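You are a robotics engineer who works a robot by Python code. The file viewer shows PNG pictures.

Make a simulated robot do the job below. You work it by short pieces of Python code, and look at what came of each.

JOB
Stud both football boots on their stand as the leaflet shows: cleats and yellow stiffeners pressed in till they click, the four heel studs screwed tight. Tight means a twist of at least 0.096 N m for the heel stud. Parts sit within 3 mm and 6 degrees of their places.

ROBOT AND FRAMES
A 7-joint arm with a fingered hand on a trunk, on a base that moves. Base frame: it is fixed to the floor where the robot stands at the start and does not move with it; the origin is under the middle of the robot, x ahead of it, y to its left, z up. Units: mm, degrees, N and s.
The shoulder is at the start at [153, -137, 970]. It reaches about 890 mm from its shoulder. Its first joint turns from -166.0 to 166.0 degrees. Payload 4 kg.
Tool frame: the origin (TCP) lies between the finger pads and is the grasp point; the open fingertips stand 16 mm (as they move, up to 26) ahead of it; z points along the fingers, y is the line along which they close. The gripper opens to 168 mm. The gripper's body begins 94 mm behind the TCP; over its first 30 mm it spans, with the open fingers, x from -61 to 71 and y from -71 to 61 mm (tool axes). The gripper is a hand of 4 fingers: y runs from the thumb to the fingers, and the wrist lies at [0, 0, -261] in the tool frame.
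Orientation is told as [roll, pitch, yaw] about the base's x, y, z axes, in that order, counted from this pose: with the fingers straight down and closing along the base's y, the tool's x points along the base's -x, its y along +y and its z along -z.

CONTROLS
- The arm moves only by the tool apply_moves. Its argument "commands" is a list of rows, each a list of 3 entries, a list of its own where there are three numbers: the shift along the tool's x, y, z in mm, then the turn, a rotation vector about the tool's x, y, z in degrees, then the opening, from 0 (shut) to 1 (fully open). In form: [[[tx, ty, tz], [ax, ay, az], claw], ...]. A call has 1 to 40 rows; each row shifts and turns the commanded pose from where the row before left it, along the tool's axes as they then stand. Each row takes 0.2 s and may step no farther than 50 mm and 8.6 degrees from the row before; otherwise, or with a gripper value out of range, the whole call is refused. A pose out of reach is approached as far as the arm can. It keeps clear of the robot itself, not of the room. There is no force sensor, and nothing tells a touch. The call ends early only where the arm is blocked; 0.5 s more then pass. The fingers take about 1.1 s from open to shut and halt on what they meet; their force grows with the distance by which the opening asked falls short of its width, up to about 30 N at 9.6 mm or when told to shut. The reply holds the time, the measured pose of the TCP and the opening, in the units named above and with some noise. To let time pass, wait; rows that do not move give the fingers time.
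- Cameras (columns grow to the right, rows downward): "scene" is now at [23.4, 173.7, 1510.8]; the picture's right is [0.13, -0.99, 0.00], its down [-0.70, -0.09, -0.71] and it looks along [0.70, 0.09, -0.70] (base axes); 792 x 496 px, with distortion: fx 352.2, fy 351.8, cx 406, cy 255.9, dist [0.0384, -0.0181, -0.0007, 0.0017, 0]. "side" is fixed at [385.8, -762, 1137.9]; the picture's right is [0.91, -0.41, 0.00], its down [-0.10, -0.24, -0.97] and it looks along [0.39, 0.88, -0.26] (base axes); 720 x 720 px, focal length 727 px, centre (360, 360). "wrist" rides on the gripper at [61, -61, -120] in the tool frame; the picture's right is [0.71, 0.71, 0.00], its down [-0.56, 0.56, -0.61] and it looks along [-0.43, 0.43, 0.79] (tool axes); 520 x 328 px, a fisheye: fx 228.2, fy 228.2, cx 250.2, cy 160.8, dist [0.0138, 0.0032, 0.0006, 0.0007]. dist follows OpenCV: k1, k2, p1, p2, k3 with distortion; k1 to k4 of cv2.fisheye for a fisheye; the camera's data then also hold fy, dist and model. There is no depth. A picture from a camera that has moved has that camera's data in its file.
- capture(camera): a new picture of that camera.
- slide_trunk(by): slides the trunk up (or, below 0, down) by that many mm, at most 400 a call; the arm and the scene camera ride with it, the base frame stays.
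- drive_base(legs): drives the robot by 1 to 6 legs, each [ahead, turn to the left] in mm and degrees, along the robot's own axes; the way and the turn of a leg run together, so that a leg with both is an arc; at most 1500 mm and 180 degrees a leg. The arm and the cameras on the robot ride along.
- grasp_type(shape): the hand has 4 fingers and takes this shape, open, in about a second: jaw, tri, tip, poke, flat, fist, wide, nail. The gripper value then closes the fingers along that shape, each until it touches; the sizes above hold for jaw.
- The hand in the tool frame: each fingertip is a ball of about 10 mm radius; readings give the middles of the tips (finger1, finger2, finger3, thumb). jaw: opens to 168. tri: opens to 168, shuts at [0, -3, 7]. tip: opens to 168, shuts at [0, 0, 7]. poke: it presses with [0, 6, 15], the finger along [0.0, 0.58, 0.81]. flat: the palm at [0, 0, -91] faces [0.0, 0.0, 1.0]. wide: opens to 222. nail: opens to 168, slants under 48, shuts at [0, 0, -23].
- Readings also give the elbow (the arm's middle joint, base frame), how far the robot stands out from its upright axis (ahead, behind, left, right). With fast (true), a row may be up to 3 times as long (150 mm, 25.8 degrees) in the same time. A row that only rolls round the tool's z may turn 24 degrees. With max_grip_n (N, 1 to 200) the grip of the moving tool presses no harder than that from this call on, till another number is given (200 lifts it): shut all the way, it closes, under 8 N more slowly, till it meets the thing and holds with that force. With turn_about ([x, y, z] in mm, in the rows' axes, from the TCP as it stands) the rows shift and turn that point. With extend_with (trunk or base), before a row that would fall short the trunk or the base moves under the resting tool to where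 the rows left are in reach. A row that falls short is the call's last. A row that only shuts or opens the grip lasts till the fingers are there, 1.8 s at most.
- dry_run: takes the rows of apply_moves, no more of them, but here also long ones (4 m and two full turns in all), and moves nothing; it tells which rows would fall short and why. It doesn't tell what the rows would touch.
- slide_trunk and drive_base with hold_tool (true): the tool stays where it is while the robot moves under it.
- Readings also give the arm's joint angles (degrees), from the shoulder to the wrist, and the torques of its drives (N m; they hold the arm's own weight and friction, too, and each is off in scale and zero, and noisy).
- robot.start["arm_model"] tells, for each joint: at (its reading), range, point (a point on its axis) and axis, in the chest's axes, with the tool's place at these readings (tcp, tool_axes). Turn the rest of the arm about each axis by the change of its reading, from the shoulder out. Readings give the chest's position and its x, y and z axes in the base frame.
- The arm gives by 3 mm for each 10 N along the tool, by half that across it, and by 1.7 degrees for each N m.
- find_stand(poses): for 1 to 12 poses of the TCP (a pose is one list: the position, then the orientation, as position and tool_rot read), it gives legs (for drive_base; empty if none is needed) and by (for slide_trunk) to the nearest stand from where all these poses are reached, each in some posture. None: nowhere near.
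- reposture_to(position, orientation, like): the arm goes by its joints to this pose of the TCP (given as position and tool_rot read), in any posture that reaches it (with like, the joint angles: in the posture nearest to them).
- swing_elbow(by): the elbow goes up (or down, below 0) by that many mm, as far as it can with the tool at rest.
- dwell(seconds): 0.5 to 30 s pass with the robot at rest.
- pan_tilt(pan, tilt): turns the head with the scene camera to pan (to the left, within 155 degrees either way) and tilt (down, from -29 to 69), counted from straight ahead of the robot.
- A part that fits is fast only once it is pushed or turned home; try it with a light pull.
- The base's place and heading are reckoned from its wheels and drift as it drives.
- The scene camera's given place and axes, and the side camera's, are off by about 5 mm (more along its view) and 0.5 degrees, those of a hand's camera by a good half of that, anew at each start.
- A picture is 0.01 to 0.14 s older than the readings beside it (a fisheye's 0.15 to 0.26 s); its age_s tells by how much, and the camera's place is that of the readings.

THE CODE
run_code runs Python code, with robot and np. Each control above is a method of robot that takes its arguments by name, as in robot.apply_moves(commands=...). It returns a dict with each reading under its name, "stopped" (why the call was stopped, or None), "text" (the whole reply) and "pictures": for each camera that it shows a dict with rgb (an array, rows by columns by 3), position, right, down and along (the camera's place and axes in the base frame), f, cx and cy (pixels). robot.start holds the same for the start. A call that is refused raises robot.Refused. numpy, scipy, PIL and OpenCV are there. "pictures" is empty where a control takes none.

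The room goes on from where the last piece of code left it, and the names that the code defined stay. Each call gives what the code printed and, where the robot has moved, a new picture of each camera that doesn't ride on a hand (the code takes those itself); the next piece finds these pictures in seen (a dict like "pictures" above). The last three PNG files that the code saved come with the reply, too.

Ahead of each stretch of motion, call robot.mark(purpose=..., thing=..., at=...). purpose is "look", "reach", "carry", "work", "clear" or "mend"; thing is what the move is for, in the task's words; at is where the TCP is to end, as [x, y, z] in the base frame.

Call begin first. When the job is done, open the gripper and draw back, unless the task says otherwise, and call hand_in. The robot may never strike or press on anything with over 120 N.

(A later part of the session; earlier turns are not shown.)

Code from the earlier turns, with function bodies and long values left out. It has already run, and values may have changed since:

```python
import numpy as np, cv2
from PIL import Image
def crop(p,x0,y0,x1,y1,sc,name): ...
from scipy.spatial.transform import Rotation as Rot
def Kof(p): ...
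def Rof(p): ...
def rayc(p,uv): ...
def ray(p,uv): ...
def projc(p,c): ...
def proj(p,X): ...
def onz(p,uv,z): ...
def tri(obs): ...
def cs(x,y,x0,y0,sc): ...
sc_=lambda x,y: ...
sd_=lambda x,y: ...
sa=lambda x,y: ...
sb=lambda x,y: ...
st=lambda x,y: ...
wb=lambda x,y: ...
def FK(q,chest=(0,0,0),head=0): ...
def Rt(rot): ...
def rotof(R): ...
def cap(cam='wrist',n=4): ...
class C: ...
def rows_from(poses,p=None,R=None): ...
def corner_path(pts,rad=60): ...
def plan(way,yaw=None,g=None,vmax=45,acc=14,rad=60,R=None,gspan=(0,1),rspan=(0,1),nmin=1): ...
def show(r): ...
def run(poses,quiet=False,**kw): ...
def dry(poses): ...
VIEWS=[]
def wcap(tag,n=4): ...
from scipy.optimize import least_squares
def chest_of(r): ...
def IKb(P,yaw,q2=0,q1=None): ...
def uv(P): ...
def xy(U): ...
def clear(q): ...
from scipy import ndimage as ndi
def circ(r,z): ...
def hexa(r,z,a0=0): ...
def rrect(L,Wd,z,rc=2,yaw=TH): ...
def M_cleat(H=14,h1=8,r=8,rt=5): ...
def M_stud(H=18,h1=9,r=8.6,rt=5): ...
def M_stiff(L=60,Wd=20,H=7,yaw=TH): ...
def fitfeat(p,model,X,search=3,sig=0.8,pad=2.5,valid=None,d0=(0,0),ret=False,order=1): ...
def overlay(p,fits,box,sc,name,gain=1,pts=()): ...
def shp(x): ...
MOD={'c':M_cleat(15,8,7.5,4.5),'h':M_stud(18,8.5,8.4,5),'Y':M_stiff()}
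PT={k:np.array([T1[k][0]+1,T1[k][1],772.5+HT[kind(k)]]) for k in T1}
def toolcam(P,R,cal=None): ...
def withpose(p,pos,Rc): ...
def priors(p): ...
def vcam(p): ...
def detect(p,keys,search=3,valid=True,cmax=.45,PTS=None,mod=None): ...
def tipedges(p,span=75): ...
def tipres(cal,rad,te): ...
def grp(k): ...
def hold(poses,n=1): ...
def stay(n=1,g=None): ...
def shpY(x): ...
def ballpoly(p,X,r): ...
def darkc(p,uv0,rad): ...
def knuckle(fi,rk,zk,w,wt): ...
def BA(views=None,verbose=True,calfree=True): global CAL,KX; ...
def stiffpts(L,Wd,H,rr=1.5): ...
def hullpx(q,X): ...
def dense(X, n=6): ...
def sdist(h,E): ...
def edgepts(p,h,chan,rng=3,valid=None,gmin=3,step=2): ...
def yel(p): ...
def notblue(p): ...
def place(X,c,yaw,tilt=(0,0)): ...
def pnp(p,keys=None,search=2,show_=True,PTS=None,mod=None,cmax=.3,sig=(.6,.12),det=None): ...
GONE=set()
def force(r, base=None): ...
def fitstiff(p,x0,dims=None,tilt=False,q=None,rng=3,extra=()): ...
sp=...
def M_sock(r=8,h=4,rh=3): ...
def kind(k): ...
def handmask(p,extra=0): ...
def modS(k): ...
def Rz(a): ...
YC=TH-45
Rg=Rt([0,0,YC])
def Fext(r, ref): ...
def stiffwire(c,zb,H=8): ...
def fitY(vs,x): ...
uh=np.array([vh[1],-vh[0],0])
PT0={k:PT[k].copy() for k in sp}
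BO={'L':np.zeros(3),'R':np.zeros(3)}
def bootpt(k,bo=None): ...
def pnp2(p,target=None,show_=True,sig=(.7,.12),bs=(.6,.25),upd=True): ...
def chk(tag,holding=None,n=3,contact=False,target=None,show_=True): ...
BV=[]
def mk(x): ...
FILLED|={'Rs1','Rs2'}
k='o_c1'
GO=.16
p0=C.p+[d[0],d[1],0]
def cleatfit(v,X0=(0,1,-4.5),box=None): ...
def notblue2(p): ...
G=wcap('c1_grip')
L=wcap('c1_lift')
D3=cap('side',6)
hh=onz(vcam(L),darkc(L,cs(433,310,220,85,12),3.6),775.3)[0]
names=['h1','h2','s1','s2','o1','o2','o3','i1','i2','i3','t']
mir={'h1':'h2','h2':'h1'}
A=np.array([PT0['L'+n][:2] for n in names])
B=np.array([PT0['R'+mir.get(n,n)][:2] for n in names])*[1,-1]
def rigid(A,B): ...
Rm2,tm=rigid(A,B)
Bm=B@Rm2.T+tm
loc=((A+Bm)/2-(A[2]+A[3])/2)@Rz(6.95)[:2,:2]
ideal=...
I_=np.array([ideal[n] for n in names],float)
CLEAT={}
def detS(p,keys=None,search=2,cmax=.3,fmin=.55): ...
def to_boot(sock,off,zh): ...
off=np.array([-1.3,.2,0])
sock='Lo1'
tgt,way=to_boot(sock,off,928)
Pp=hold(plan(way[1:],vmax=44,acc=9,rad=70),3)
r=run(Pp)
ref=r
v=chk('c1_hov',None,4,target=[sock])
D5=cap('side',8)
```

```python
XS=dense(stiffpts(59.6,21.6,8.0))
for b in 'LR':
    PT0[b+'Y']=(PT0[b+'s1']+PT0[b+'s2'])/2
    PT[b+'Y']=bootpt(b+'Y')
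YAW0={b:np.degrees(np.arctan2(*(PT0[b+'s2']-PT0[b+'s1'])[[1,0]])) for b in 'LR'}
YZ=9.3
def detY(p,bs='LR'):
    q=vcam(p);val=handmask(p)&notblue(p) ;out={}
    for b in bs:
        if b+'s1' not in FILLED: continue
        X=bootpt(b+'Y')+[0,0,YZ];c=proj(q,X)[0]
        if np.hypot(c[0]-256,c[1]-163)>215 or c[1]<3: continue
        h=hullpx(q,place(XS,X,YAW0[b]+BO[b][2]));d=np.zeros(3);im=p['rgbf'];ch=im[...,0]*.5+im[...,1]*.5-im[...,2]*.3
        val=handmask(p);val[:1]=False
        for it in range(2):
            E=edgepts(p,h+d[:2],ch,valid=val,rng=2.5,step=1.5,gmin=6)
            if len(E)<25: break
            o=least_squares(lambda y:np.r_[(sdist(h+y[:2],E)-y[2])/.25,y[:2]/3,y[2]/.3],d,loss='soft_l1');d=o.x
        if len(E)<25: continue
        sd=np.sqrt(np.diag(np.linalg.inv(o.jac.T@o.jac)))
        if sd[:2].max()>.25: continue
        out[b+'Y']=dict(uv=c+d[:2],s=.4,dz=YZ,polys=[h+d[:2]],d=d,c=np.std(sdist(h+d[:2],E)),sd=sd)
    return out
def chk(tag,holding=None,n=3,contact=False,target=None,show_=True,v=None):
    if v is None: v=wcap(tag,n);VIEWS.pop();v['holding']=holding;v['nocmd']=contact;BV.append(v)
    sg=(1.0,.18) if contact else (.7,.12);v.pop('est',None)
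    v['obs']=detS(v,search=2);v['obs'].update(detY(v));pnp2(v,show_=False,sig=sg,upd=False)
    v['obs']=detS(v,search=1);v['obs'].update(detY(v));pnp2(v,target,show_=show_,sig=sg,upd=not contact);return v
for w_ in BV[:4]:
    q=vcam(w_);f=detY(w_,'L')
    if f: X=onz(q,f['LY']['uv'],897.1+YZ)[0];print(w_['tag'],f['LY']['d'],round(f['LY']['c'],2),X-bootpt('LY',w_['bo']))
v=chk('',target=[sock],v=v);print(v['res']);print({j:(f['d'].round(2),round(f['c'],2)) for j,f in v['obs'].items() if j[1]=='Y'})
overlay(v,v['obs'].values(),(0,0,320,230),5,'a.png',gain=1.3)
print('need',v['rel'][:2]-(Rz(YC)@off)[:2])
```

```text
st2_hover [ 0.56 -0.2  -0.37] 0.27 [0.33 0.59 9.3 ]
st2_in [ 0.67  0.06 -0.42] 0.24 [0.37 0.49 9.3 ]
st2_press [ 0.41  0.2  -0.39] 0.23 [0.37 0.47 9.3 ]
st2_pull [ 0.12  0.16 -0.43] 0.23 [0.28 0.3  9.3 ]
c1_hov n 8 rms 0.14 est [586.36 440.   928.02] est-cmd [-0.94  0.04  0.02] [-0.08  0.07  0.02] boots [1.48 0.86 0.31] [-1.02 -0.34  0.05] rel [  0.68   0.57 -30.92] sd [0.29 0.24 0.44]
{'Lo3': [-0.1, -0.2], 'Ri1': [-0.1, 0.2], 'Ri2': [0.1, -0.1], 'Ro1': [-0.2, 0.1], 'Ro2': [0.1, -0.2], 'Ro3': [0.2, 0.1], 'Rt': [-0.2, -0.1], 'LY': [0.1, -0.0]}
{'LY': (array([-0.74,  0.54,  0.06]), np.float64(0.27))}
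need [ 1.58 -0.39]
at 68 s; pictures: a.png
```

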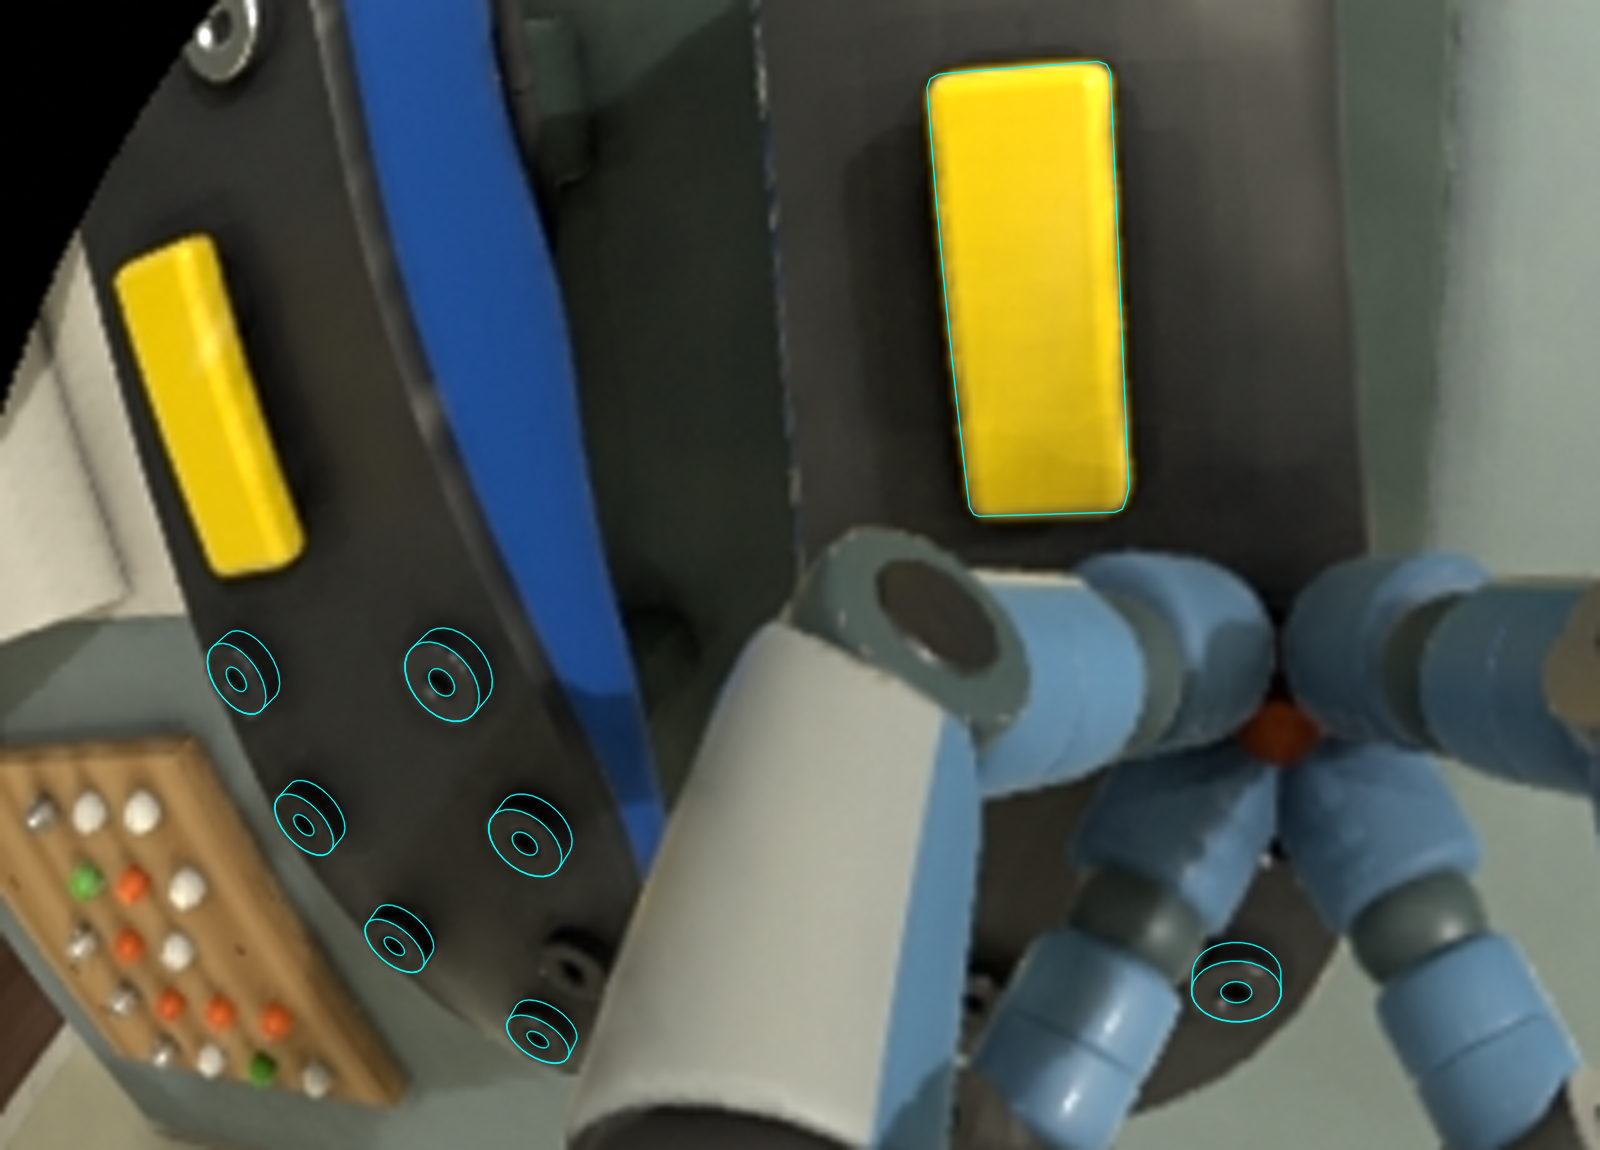

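```python
p0=C.p+[1.4,-.5,0]
robot.mark(purpose='work',thing='orange cleat',at=[float(p0[0]),float(p0[1]),910])
r=run(hold([(np.r_[p0[:2],z],Rg,0.) for z in (927,925,922.5,920.5)],2));print(Fext(r,ref))
v=chk('c1_in',None,3,True,target=[sock])
def topd(v):
    # centre of the cleat's top between the fingertips
    im=v['rgbf'][138:156,246:265];w_=np.clip(im[...,0]-im[...,2]-10,0,None);yy,xx=np.mgrid[138:156,246:265];return np.array([(w_*xx).sum(),(w_*yy).sum()])/w_.sum()
print(topd(v))
if Fext(r,ref)[2]<6:
  for z in (918,916,914,912,910):
    r=run(hold([(np.r_[p0[:2],z],Rg,0.)],2),quiet=True);F=Fext(r,ref)
    v=chk('c1 %.0f'%z,None,3,True,target=[sock],show_=False)
    print(z,'F',F,'est',v['est'][0],'rel',v['rel'],'meas',r['position'][2],'gap',r['finger_gap'],r['fingertips'],topd(v))
    if F[2]>22: break
overlay(v,[],(220,85,290,180),12,'b.png',gain=2)
```

```text
t 69.6 pos [587.7 438.9 922. ] rot [-0.1, 0.0, -38.0] err [-1.   -0.56  1.5 ] rerr [-0.08  0.06  0.05] gap 10.9 stop None
   q [-17.2, -59.0, 27.3, 98.8, 0.0, 53.9, 23.8] tq [0.36, -0.49, -14.12, -4.28, 0.05, 0.22, 0.04] chest [268.8, -1.3, 1103.6] tips [[15.0, -0.6, 7.0], [0.2, 13.0, 7.1], [-13.2, -0.1, 6.9], [-0.6, -15.7, 5.6]]
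[-0.2   1.01  0.18]
c1_in n 8 rms 0.18 est [588.43 439.47 920.82] est-cmd [-0.27  0.01  0.32] [-0.01  0.1   0.06] boots [1.33 0.56 0.35] [-1.26 -0.16  0.1 ] rel [ -1.56   0.81 -23.72] sd [0.29 0.23 0.53]
[255.41 145.37]
918 F [-0.11  1.26  3.18] est [588.52 439.24 919.01] rel [ -1.74   1.09 -21.91] meas 919.1 gap 10.9 [[15.0, -0.6, 7.0], [0.2, 13.0, 7.1], [-13.2, -0.1, 6.9], [-0.6, -15.7, 5.6]] [255.75 145.12]
916 F [-1.53  1.24  5.03] est [588.63 439.65 917.77] rel [ -1.8    0.73 -20.67] meas 918.0 gap 11.0 [[15.0, -0.6, 7.0], [0.2, 13.0, 7.1], [-13.2, -0.1, 6.9], [-0.6, -15.7, 5.6]] [255.39 145.3 ]
914 F [-0.41  1.65  7.32] est [588.45 439.7  917.62] rel [ -1.65   0.64 -20.52] meas 917.8 gap 10.9 [[15.0, -0.6, 7.0], [0.2, 13.0, 7.1], [-13.2, -0.1, 6.9], [-0.6, -15.7, 5.6]] [255.78 145.47]
912 F [-1.34  1.3  11.48] est [588.48 439.88 917.33] rel [ -1.72   0.57 -20.23] meas 917.5 gap 11.0 [[15.0, -0.6, 7.0], [0.2, 13.0, 7.1], [-13.2, -0.1, 6.9], [-0.6, -15.7, 5.6]] [255.34 145.7 ]
910 F [-0.25  1.66 15.98] est [588.34 440.17 916.74] rel [ -1.65   0.51 -19.64] meas 917.2 gap 11.3 [[15.0, -0.6, 7.0], [0.2, 13.0, 7.1], [-13.2, -0.1, 6.9], [-0.6, -15.7, 5.6]] [255.58 146.06]
at 74 s; pictures: scene, side, b.png
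```

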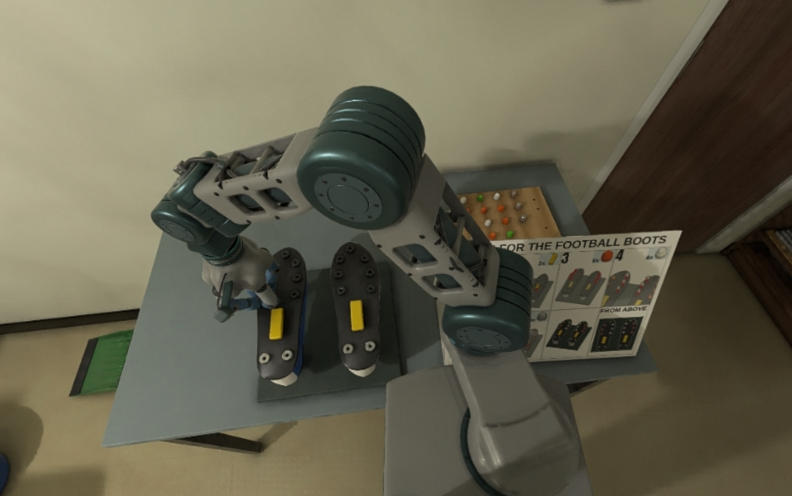

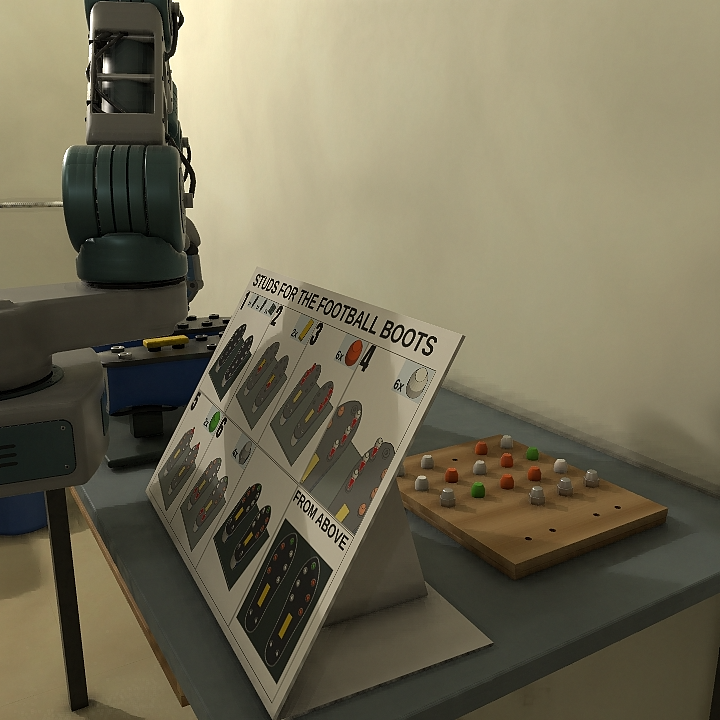

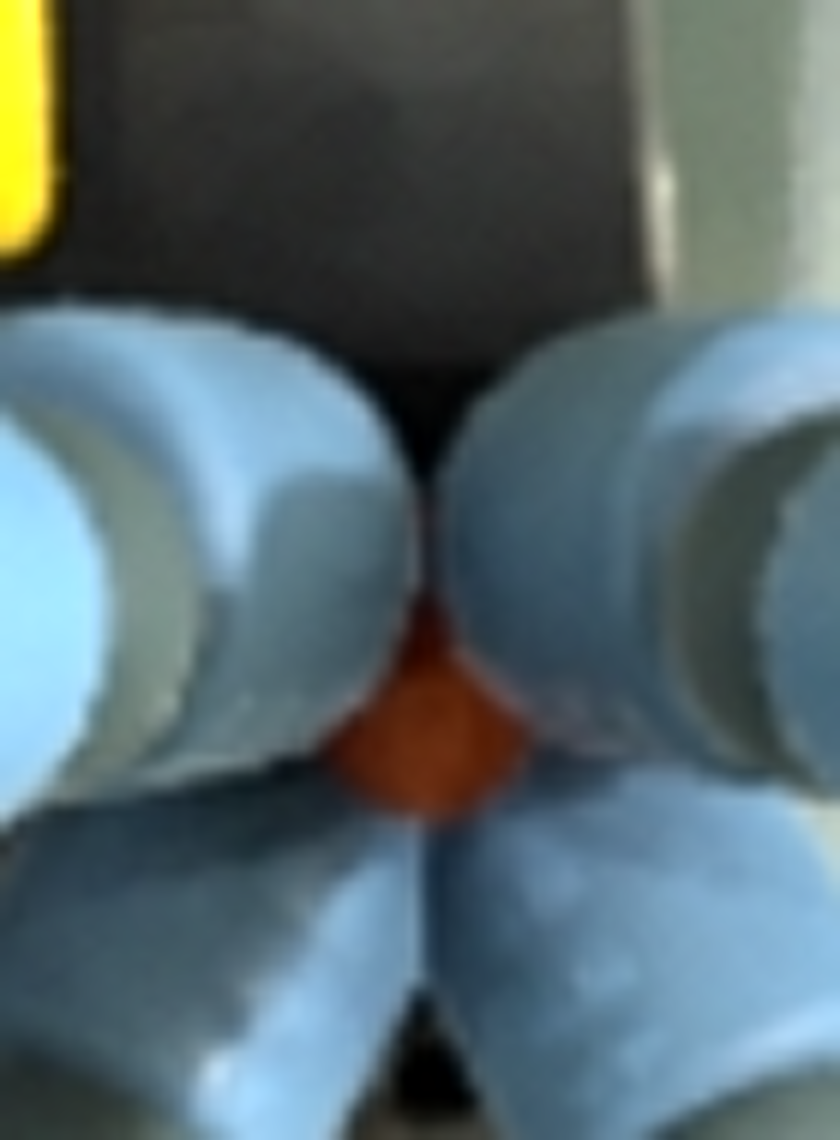

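```python
Dp=cap('side',6)
robot.mark(purpose='work',thing='orange cleat (light pull)',at=[float(p0[0]),float(p0[1]),921])
r=run(hold([(np.r_[p0[:2],z],Rg,0.) for z in (915,919,921)],2));print(Fext(r,ref))
v=chk('c1_pull',None,3,True,target=[sock]);print(v['res'],topd(v))
D5=cap('side',6)
a=cv2.resize(Dp['rgbf'][300:360,150:240],None,fx=8,fy=8,interpolation=cv2.INTER_CUBIC);b=cv2.resize(D5['rgbf'][300:360,150:240],None,fx=8,fy=8,interpolation=cv2.INTER_CUBIC)
Image.fromarray(np.clip(np.hstack([a*2,128+(b-a)*4]),0,255).astype(np.uint8)).save('a.png')
overlay(v,[],(220,85,290,180),12,'b.png',gain=2)
```

```text
t 75.0 pos [587.8 438.7 921. ] rot [-0.1, 0.0, -37.9] err [-0.9  -0.76  0.  ] rerr [-0.08  0.06  0.15] gap 11.2 stop None
   q [-17.5, -58.7, 27.4, 98.7, 0.0, 54.0, 23.8] tq [-0.38, -0.49, -15.02, -5.64, 0.06, -0.2, 0.03] chest [270.2, -1.8, 1105.2] tips [[14.8, -0.2, 6.4], [0.7, 12.4, 6.1], [-13.2, -0.1, 6.9], [-0.6, -15.7, 5.6]]
[-0.35 -0.8  -1.58]
c1_pull n 9 rms 0.22 est [588.7  439.77 920.09] est-cmd [ 0.    0.32 -0.91] [-0.14  0.11  0.07] boots [1.51 0.   0.59] [-1.4   0.19  0.08] rel [ -1.78  -0.07 -22.99] sd [0.3  0.25 0.56]
{'Lo3': [-0.3, -0.6], 'Ri1': [-0.3, 0.0], 'Ri2': [0.1, 0.2], 'Ri3': [-0.1, -0.2], 'Ro1': [0.1, 0.3], 'Ro2': [0.0, -0.3], 'Ro3': [0.1, -0.0], 'Rt': [-0.2, -0.1], 'LY': [0.3, 0.1]} [254.19 144.84]
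at 75 s; pictures: scene, side, a.png, b.png
```

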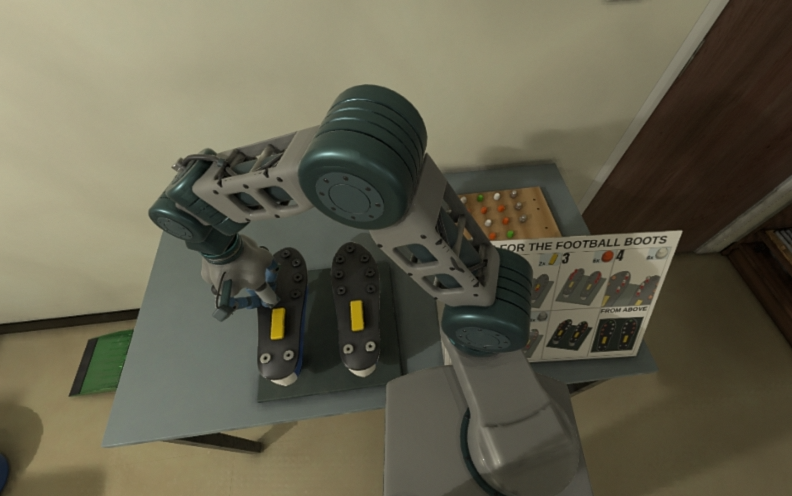

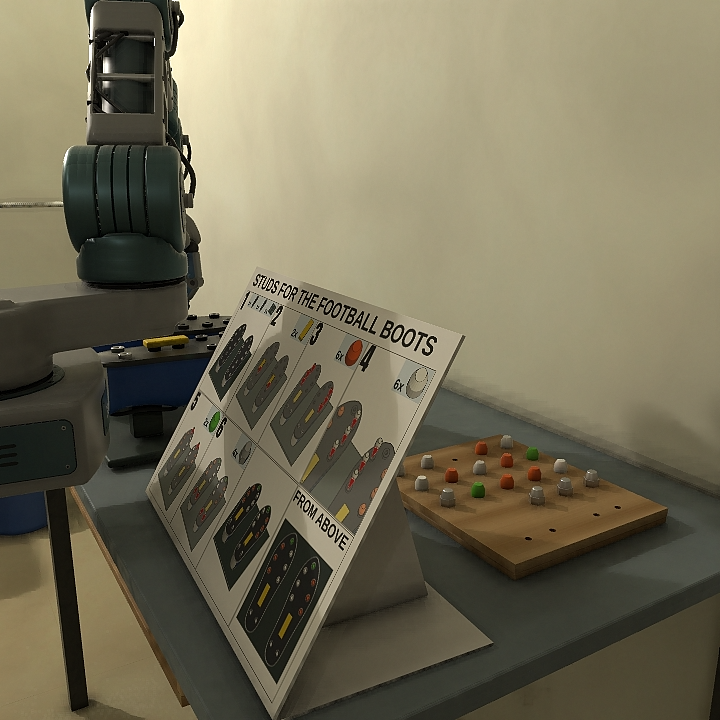

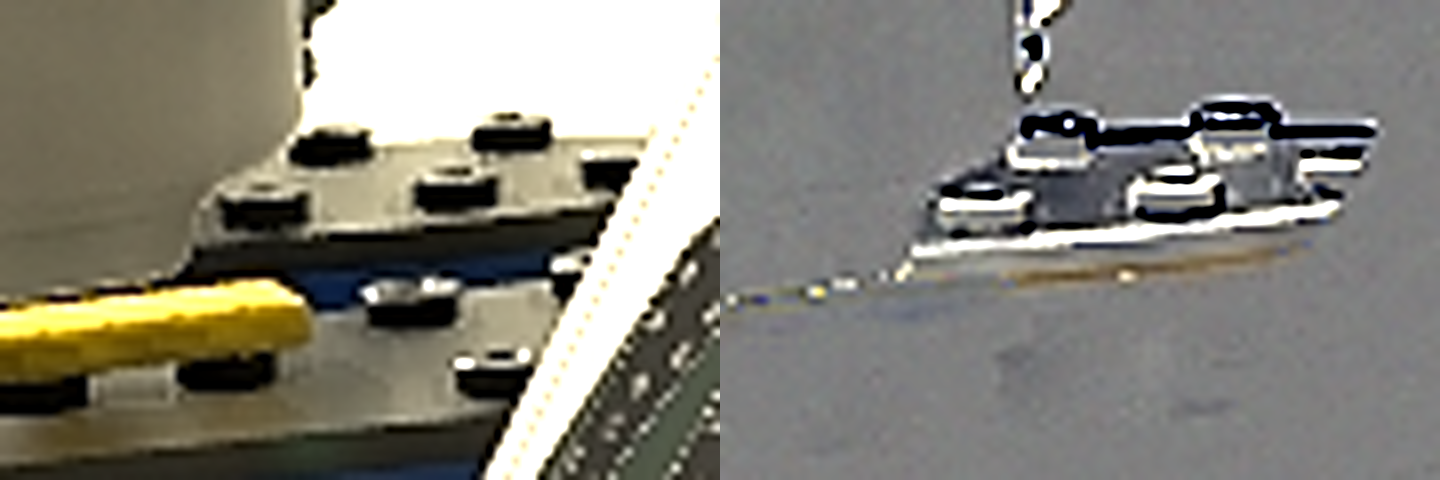

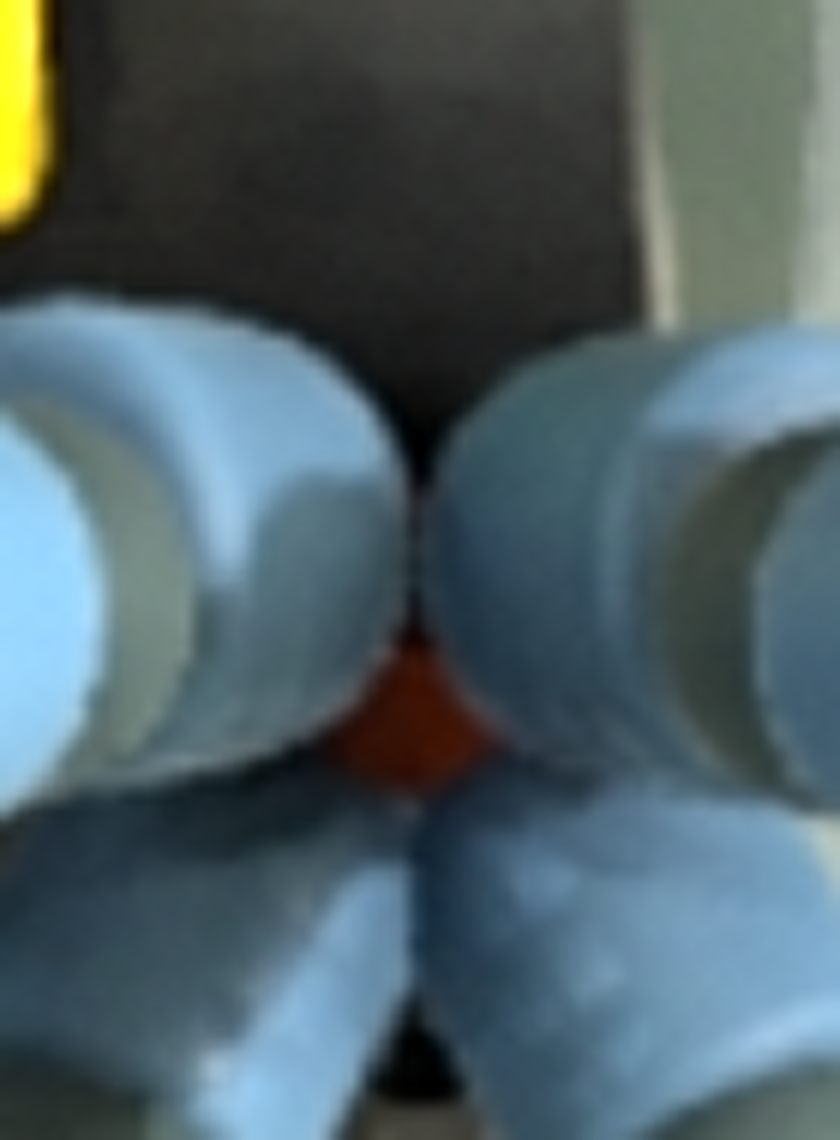

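```python
FILLED.add(sock);CLEAT[sock]=15.0
ZT=775.3
HOLES={'H'+k:np.r_[hh[:2],ZT]}
for nm,c in (('Ya',(PT['Y1']*0+np.r_[834.3,-225.3,0])),('Yb',np.r_[933.6,-212.4,0])):
    for sg_ in(-1,1): HOLES['H%s%d'%(nm,sg_)]=np.r_[(c+sg_*17*uh)[:2],ZT]
MOD['H']=[circ(3,0)]
def detT(p,skip=(),search=2):
    q=vcam(p);v=handmask(p);out={}
    for k in [j for j in PT if j[0] in 'wog' and j not in GONE and j not in skip]:
        c=proj(q,PT[k])[0]
        if np.hypot(c[0]-256,c[1]-163)>(230 if k[0]=='w' else 190): continue
        f=fitfeat(q,MOD['c'],PT[k],search=search,valid=v,sig=.85)
        if f and f['c']<.22 and f['frac']>.6: f['X']=PT[k];f['s']=.3 if k[0]=='w' else .4;out[k]=f
    for k,X in HOLES.items():
        c=proj(q,X)[0]
        if np.hypot(c[0]-256,c[1]-163)>225 or c[1]<7 or not v[int(min(c[1],327)),int(c[0])]: continue
        q2=dict(q);g=q['rgbf'];ring=proj(q,circ(4.5,0)+X);bg=np.array([np.median(ndi.map_coordinates(g[...,j],[ring[:,1],ring[:,0]],order=1,mode='nearest')) for j in range(3)])
        q2['rgbf']=np.maximum(g,bg*.45)
        f=fitfeat(q2,MOD['H'],X,search=search,valid=v,sig=.85,pad=2,order=0)
        if f and f['c']<.15 and f['frac']>.75: f['X']=X;f['s']=.45;out[k]=f
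    return out
def pnpT(p,skip=(),show_=True,sig=(.7,.12)):
    p['obs']=ob=detT(p,skip);P0,R0_=priors(p);X=np.array([f['X'] for f in ob.values()]).reshape(-1,3);U=np.array([f['uv'] for f in ob.values()]).reshape(-1,2);sg=np.array([f['s'] for f in ob.values()])[:,None]
    def f(d):
        pos,Rc=toolcam(P0+d[:3],Rot.from_rotvec(np.radians(d[3:])).as_matrix()@R0_)
        return np.r_[((projc(p,(X-pos)@Rc.T)-U)/sg).ravel(),d[:3]/sig[0],d[3:]/sig[1]]
    o=least_squares(f,np.zeros(6),loss='soft_l1',f_scale=2);d=o.x;p['est']=(P0+d[:3],Rot.from_rotvec(np.radians(d[3:])).as_matrix()@R0_)
    e=f(d)[:-6].reshape(-1,2)*sg;p['res']=dict(zip(ob,e.round(1).tolist()));p['sd']=np.sqrt(np.diag(np.linalg.inv(o.jac.T@o.jac)))[:3]
    if show_: print(p['tag'],'n',len(ob),'rms %.2f'%np.sqrt((e**2).mean()),'est',p['est'][0],'est-cmd',p['est'][0]-p['cp'],'sd',p['sd'])
    return p
TV=[]
def tcap(tag,skip=(),n=3):
    v=wcap(tag,n);VIEWS.pop();TV.append(v);return pnpT(v,skip)
OFF0=np.array([-1.1,.3,0]);GR=.11
class J: pass
def leave_to(k,name,yaw=None,release=True,zh=812,g=None):
    # let go of what is placed, and go to above part k of the tray
    yaw=YC if yaw is None else yaw;J.k=k;J.yaw=yaw;J.name=name;J.g=GO if g is None else g
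    if release:
        robot.mark(purpose='clear',thing=J.prev,at=(C.p+[0,0,40]).tolist())
        run(stay(1,GR),quiet=True)
    J.X=X=PT[k]-Rz(yaw)@OFF0;u0=uv(C.p);ut=uv(X)
    robot.mark(purpose='reach',thing=name,at=[float(X[0]),float(X[1]),795.])
    way=[np.r_[C.p[:2],C.p[2]+40],xy([790,min(70,u0[1]-60),962]),np.r_[xy([max(ut[0]-4,772),ut[1]+12,0])[:2],875],np.r_[X[:2],zh+14],np.r_[X[:2],zh]]
    r=run(hold(plan(way,g=J.g,yaw=yaw,gspan=(.25,.8),rspan=(.2,.85),vmax=47,acc=11,rad=70),2),quiet=True)
    print('t',r['time_s'],'q',r['joint angles'],'chest',r['chest position'][2],'clear',min(clear(r['joint angles']).values()))
    J.hv=tcap(k+' hover');J.prev=name;return J.hv
J.prev='orange cleat'
Dpull=D5
v=leave_to('o_b1','orange cleat');print(v['res'])
overlay(v,v['obs'].values(),(0,0,520,280),3,'a.png',gain=1.3)
S3=cap('scene',6);overlay(S3,[],(245,230,395,390),6,'b.png',gain=1.6)
```

```text
t 80.1 q [26.5, -35.3, 45.7, 92.8, 0.0, 41.6, -43.7] chest 1105.3 clear 88
o_b1 hover n 5 rms 0.43 est [902.73 -14.76 811.27] est-cmd [ 0.33  0.37 -0.73] sd [0.24 0.23 0.48]
{'w_c2': [-0.3, -0.6], 'o_c3': [0.4, 1.1], 'o_d2': [0.1, 0.1], 'HYb-1': [0.1, 0.1], 'HYb1': [-0.0, -0.0]}
at 80 s; pictures: scene, side, a.png, b.png
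```

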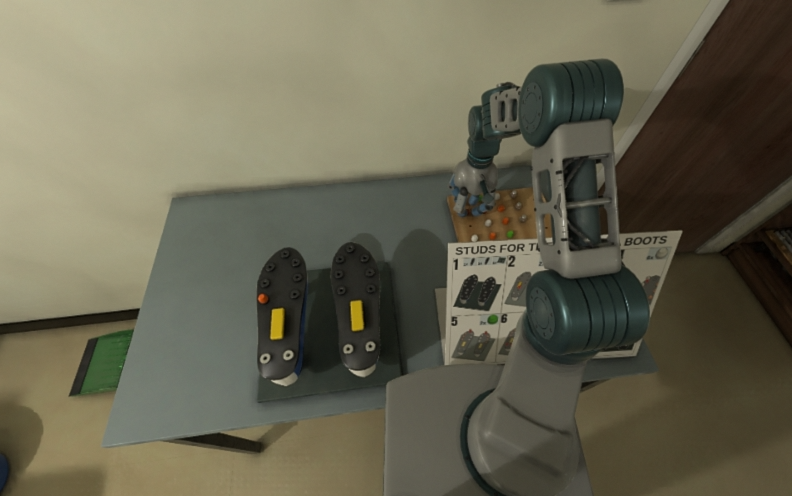

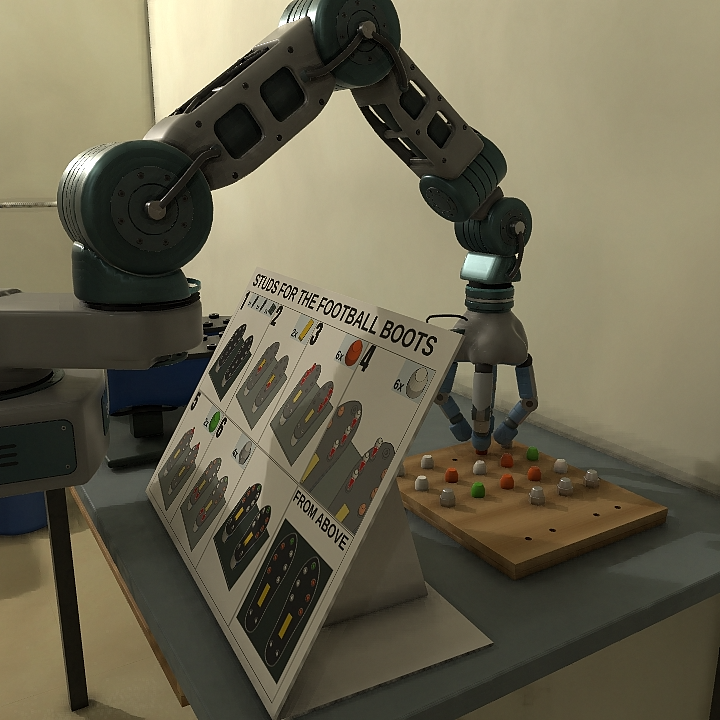

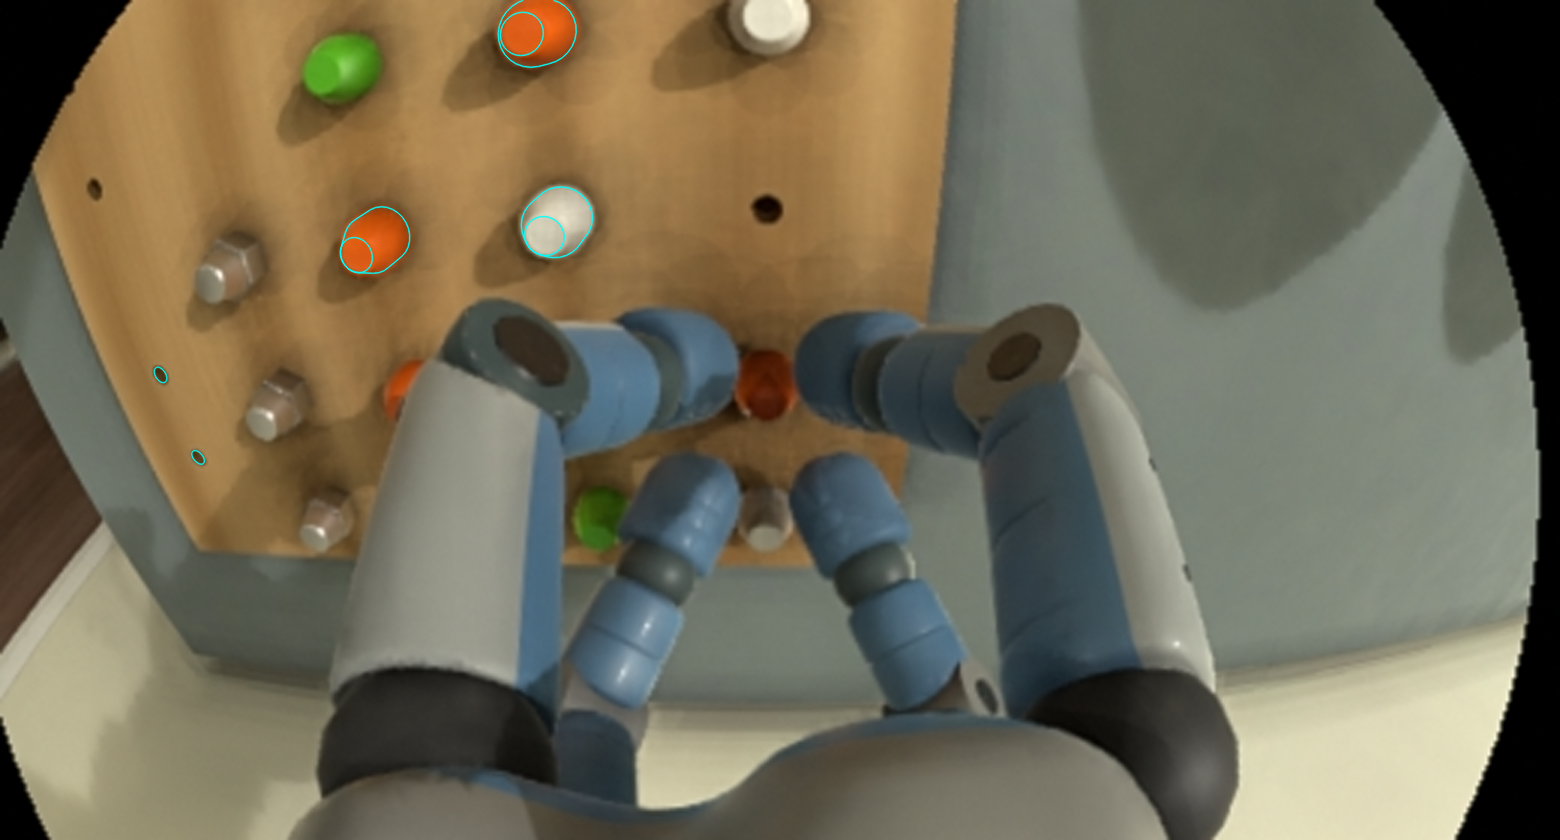

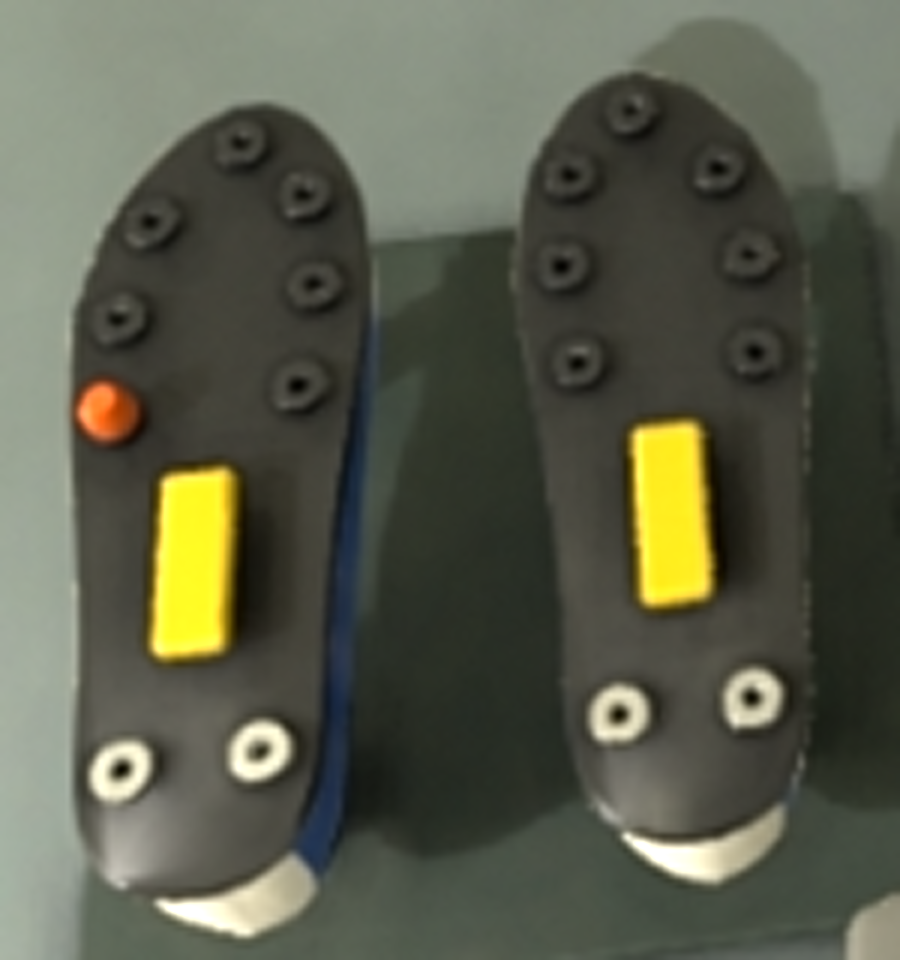

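```python
print(HOLES);q=vcam(v);X=list(HOLES.values())[0];f=fitfeat(q,MOD['H'],X,search=2,sig=.85,pad=2,order=0);print(f['c'],f['d'])
def detT(p,skip=(),search=2):
    q=vcam(p);v=handmask(p);out={}
    for k in [j for j in PT if j[0] in 'wog' and j not in GONE and j not in skip]:
        c=proj(q,PT[k])[0]
        if np.hypot(c[0]-256,c[1]-163)>(230 if k[0]=='w' else 190): continue
        f=fitfeat(q,MOD['c'] if k[0]=='w' else MOD['c'][:1],PT[k],search=search,valid=v,sig=.85,order=1) if k[0]=='w' else fitcol(q,k,PT[k],search,v)
        if f and f['c']<.22 and f['frac']>.6: f['X']=PT[k];f['s']=.3 if k[0]=='w' else .35;out[k]=f
    for k,X in HOLES.items():
        c=proj(q,X)[0]
        if np.hypot(c[0]-256,c[1]-163)>225 or c[1]<7 or not v[int(min(c[1],327)),int(c[0])]: continue
        q2=dict(q);g=q['rgbf'];ring=proj(q,circ(4.5,0)+X);bg=np.array([np.median(ndi.map_coordinates(g[...,j],[ring[:,1],ring[:,0]],order=1,mode='nearest')) for j in range(3)])
        q2['rgbf']=np.maximum(g,bg*.45)
        f=fitfeat(q2,MOD['H'],X,search=search,valid=v,sig=.85,pad=2,order=0)
        if f and f['c']<.25 and f['frac']>.7: f['X']=X;f['s']=.45;out[k]=f
    return out
def fitcol(q,k,X,search,valid,col=None):
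    # coloured cleats: fit the outline in a picture of hue alone
    g=q['rgbf']+2;q2=dict(q);q2['rgbf']=g/g.sum(2,keepdims=True)*255
    return fitfeat(q2,MOD['c'][:1],X,search=search,valid=valid,sig=1.1,order=0,pad=2.5)
pnpT(v);print(v['res'])
def grasp(zg0=795.0,N=6):
    v=J.hv;d=J.X-v['est'][0];p0=C.p+[d[0],d[1],0];zg=zg0-(v['est'][0][2]-C.p[2])*.6;R=C.R.copy();z0=C.p[2]
    robot.mark(purpose='reach',thing=J.name,at=[float(p0[0]),float(p0[1]),float(zg)])
    r=run([(np.r_[p0[:2],z],R,J.g) for z in (z0-(z0-zg)*.35,z0-(z0-zg)*.8,zg)]+[(np.r_[p0[:2],zg],R,0.)]*3,quiet=True,max_grip_n=N)
    J.G=G=tcap(J.k+' grip',skip=[J.k]);J.inh=Rz(-J.yaw)@(PT[J.k]-G['est'][0]);J.top=topc(G)
    print('gap',r['finger_gap'],'tips',r['fingertips'],'in hand',J.inh,'top',J.top)
    GONE.add(J.k);HOLES['H'+J.k]=np.r_[PT[J.k][:2],ZT]
def topc(v):
    im=v['rgbf'][138:156,246:265];kk=J.k[0]
    w_={'o':im[...,0]-im[...,2]-8,'g':im[...,1]-im[...,2]-10,'w':im[...,0]-im[...,2]+4,'h':im[...,0]-im[...,2]+4}[kk]
    w_=np.clip(w_,0,np.percentile(w_,88));yy,xx=np.mgrid[138:156,246:265];return np.array([(w_*xx).sum(),(w_*yy).sum()])/max(w_.sum(),1e-6)
def carry(sock,zh=928,yaw=None,off=None):
    yaw=J.yaw if yaw is None else yaw;J.sock=sock;J.yawb=yaw
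    J.off=off if off is not None else np.r_[.5*J.inh[:2]+.5*OFF0[:2],0]
    tgt=PT[sock]-Rz(yaw)@J.off;u0=uv(C.p);ut=uv(tgt);R=C.R.copy();p=C.p.copy()
    robot.mark(purpose='carry',thing=J.name,at=[float(tgt[0]),float(tgt[1]),918.])
    lift=[(p+[0,0,z],R,0.) for z in (3,9,18)];C.p=lift[-1][0]
    way=[p+[0,0,62],xy([790,min(60,u0[1]+250),962]),np.r_[xy([ut[0]+(790-ut[0])*.14,ut[1]-(ut[1]-60)*.14,0])[:2],966],np.r_[tgt[:2],zh+16],np.r_[tgt[:2],zh]]
    Pp=lift+hold(plan(way,yaw=yaw,rspan=(.15,.8),vmax=45,acc=11,rad=70),3);C.p=p
    J.ref=r=run(Pp,quiet=True)
    print('t',r['time_s'],'q',r['joint angles'],'chest',r['chest position'][2],'clear',min(clear(r['joint angles']).values()),'gap',r['finger_gap'],r['fingertips'])
    J.bv=v=chk(J.k+' at '+sock,None,4,target=[sock]);J.need=v['rel'][:2]-(Rz(yaw)@J.off)[:2];J.Dh=cap('side',4)
    print(v['res']);print('need',J.need,'top',topc(v))
    a=cv2.resize(J.G['rgbf'][120:172,230:282],None,fx=9,fy=9,interpolation=cv2.INTER_CUBIC);b=cv2.resize(v['rgbf'][120:172,230:282],None,fx=9,fy=9,interpolation=cv2.INTER_CUBIC)
    Image.fromarray(np.clip(np.hstack([a,b])*1.8,0,255).astype(np.uint8)).save('b.png')
    overlay(v,v['obs'].values(),(0,0,520,260),3,'a.png',gain=1.3)
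grasp();carry('Lo2')
```

```text
{'Ho_c1': array([857.74, -19.85, 775.3 ]), 'HYa-1': array([ 817.44, -227.46,  775.3 ]), 'HYa1': array([ 851.16, -223.14,  775.3 ]), 'HYb-1': array([ 916.74, -214.56,  775.3 ]), 'HYb1': array([ 950.46, -210.24,  775.3 ])}
0.10617523617394473 [ 0.31 -0.4 ]
o_b1 hover n 5 rms 0.36 est [902.93 -15.02 810.99] est-cmd [ 0.54  0.1  -1.01] sd [0.24 0.22 0.5 ]
{'w_c2': [-0.0, -0.8], 'o_c3': [0.4, 0.5], 'o_d2': [-0.3, 0.3], 'HYb-1': [-0.0, 0.0], 'HYb1': [-0.1, -0.0]}
o_b1 grip n 6 rms 0.41 est [902.58 -15.34 796.3 ] est-cmd [ 0.73 -0.12  0.69] sd [0.21 0.19 0.42]
gap 10.1 tips [[15.3, -0.9, 6.1], [0.3, 14.4, 6.7], [-13.6, -0.2, 6.9], [-1.0, -13.8, 6.2]] in hand [-1.38  0.35 -5.97] top [255.98 146.16]
t 86.8 q [-17.9, -53.3, 29.4, 94.0, 0.0, 56.7, 18.8] chest 1105.0 clear 66 gap 10.1 [[15.3, -0.9, 6.1], [0.3, 14.4, 6.7], [-13.6, -0.2, 6.9], [-1.0, -13.8, 6.2]]
o_b1 at Lo2 n 9 rms 0.12 est [626.04 444.17 927.26] est-cmd [ 0.66 -1.21 -0.74] [-0.02  0.04  0.1 ] boots [1.46 0.97 0.3 ] [-1.27 -0.24  0.04] rel [ -1.45   2.33 -30.16] sd [0.28 0.22 0.42]
{'Lo1': [-0.3, -0.0], 'Li1': [0.1, -0.0], 'Ri1': [-0.0, 0.1], 'Ri2': [-0.1, 0.2], 'Ri3': [0.1, -0.2], 'Ro1': [-0.1, 0.0], 'Ro2': [-0.1, 0.0], 'Ro3': [0.1, -0.1], 'Rt': [0.1, -0.2]}
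need [-0.67  1.31] top [255.99 148.09]
at 87 s; pictures: scene, side, b.png, a.png
```

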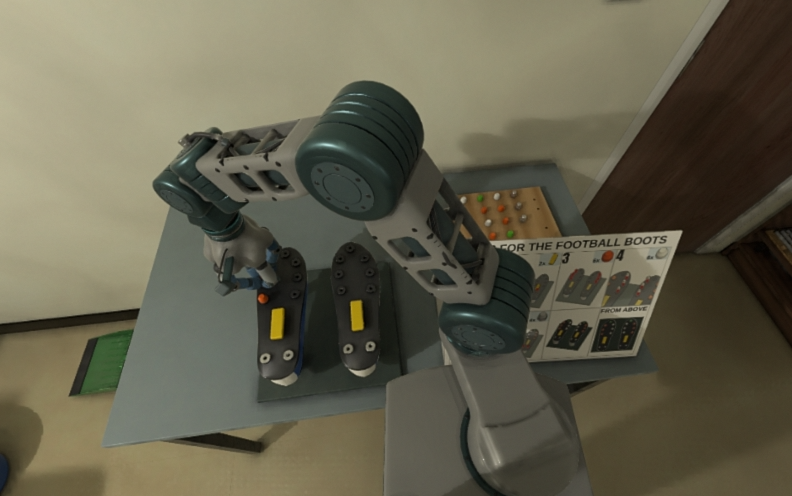

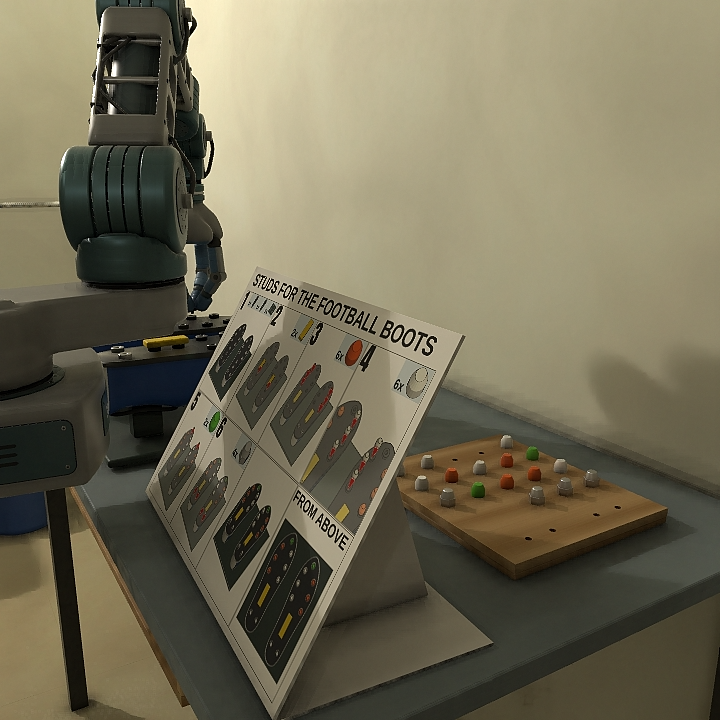

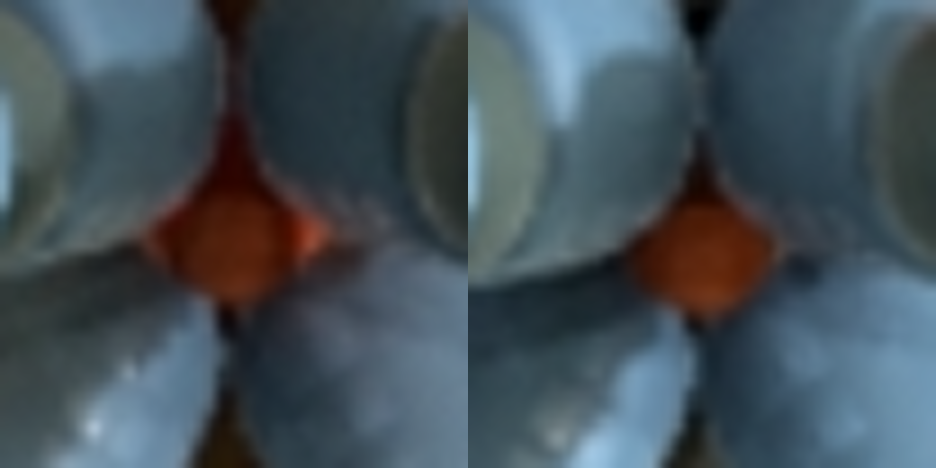

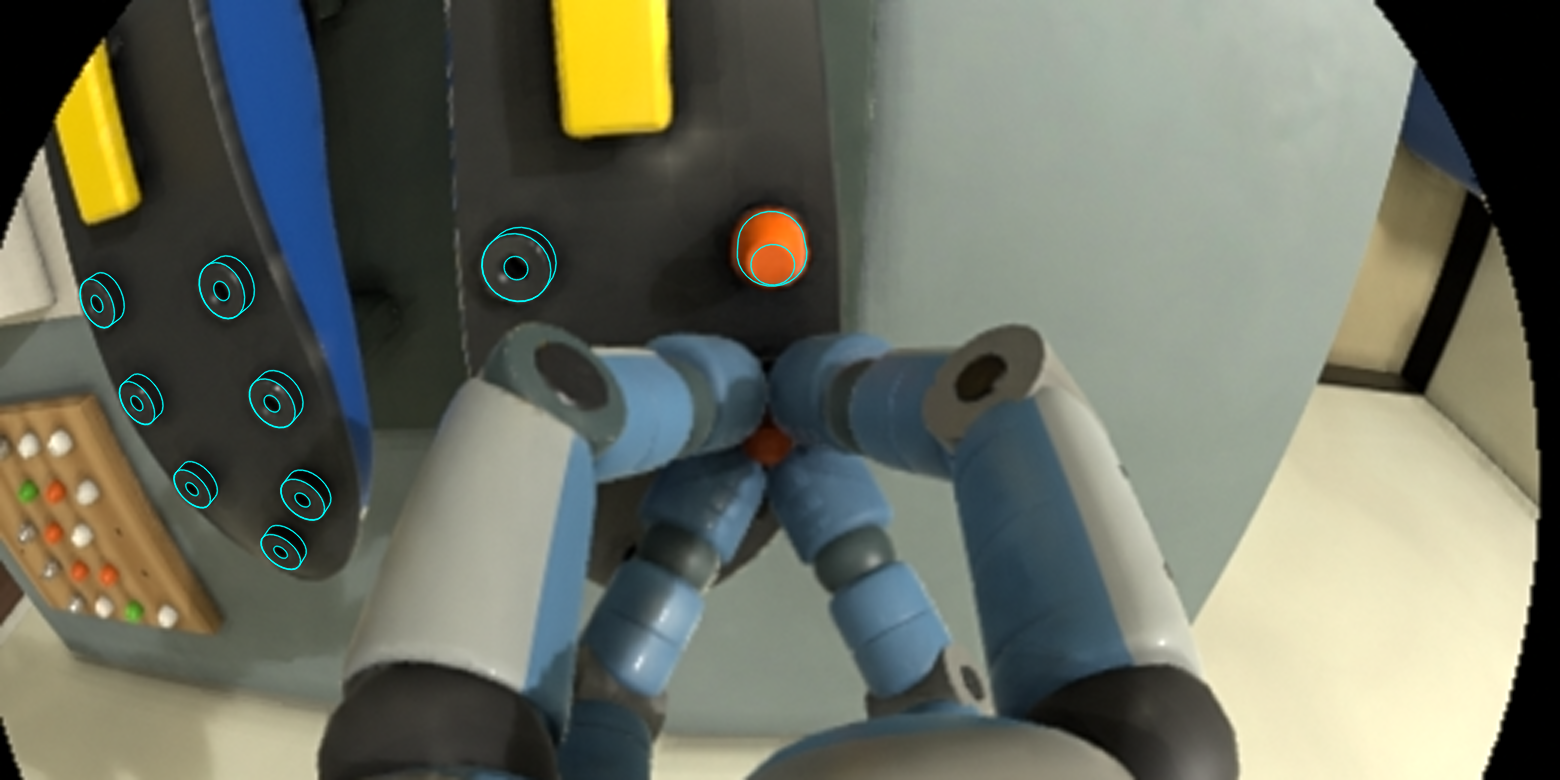

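```python
def diamond(v):
    # middle of the opening between the four fingertips
    im=v['rgbf'][139:158,244:268]+4;b=(im[...,2]-im[...,0 if J.k[0]!='g' else 1]*(1 if J.k[0]!='g' else .85))/im.sum(2)
    lo=np.percentile(b,6);hi=np.percentile(b,70);w_=np.clip(((hi+lo)/2-b)/(hi-lo)*3+.5,0,1);w_*=np.clip((np.arange(139,158)-140.5)/2,0,1)[:,None]
    yy,xx=np.mgrid[139:158,244:268];return np.array([(w_*xx).sum(),(w_*yy).sum()])/w_.sum(),w_.sum()
for nm,w_ in (('G1',G),('L1',L),('hov1',[x for x in BV if x['tag']=='c1_hov'][0]),('in1',[x for x in BV if x['tag']=='c1_in'][0]),('G2',J.G),('hov2',J.bv)): print(nm,diamond(w_))
def shift_in_hand(a,b):
    d=diamond(b)[0]-diamond(a)[0];al=d[1]/1.3;la=d[0]/1.6
    return np.array([al-la,al+la,0])/np.sqrt(2)
print(shift_in_hand(J.G,J.bv))
```

```text
G1 (array([255.54, 146.57]), np.float32(133.90703))
L1 (array([255.33, 146.66]), np.float32(124.78554))
hov1 (array([255.33, 146.57]), np.float32(125.93444))
in1 (array([255.2 , 146.26]), np.float32(118.297676))
G2 (array([255.86, 146.76]), np.float32(157.00427))
hov2 (array([255.59, 148.  ]), np.float32(144.78195))
[0.79 0.55 0.  ]
at 87 s; pictures: none, as the robot has not moved
```

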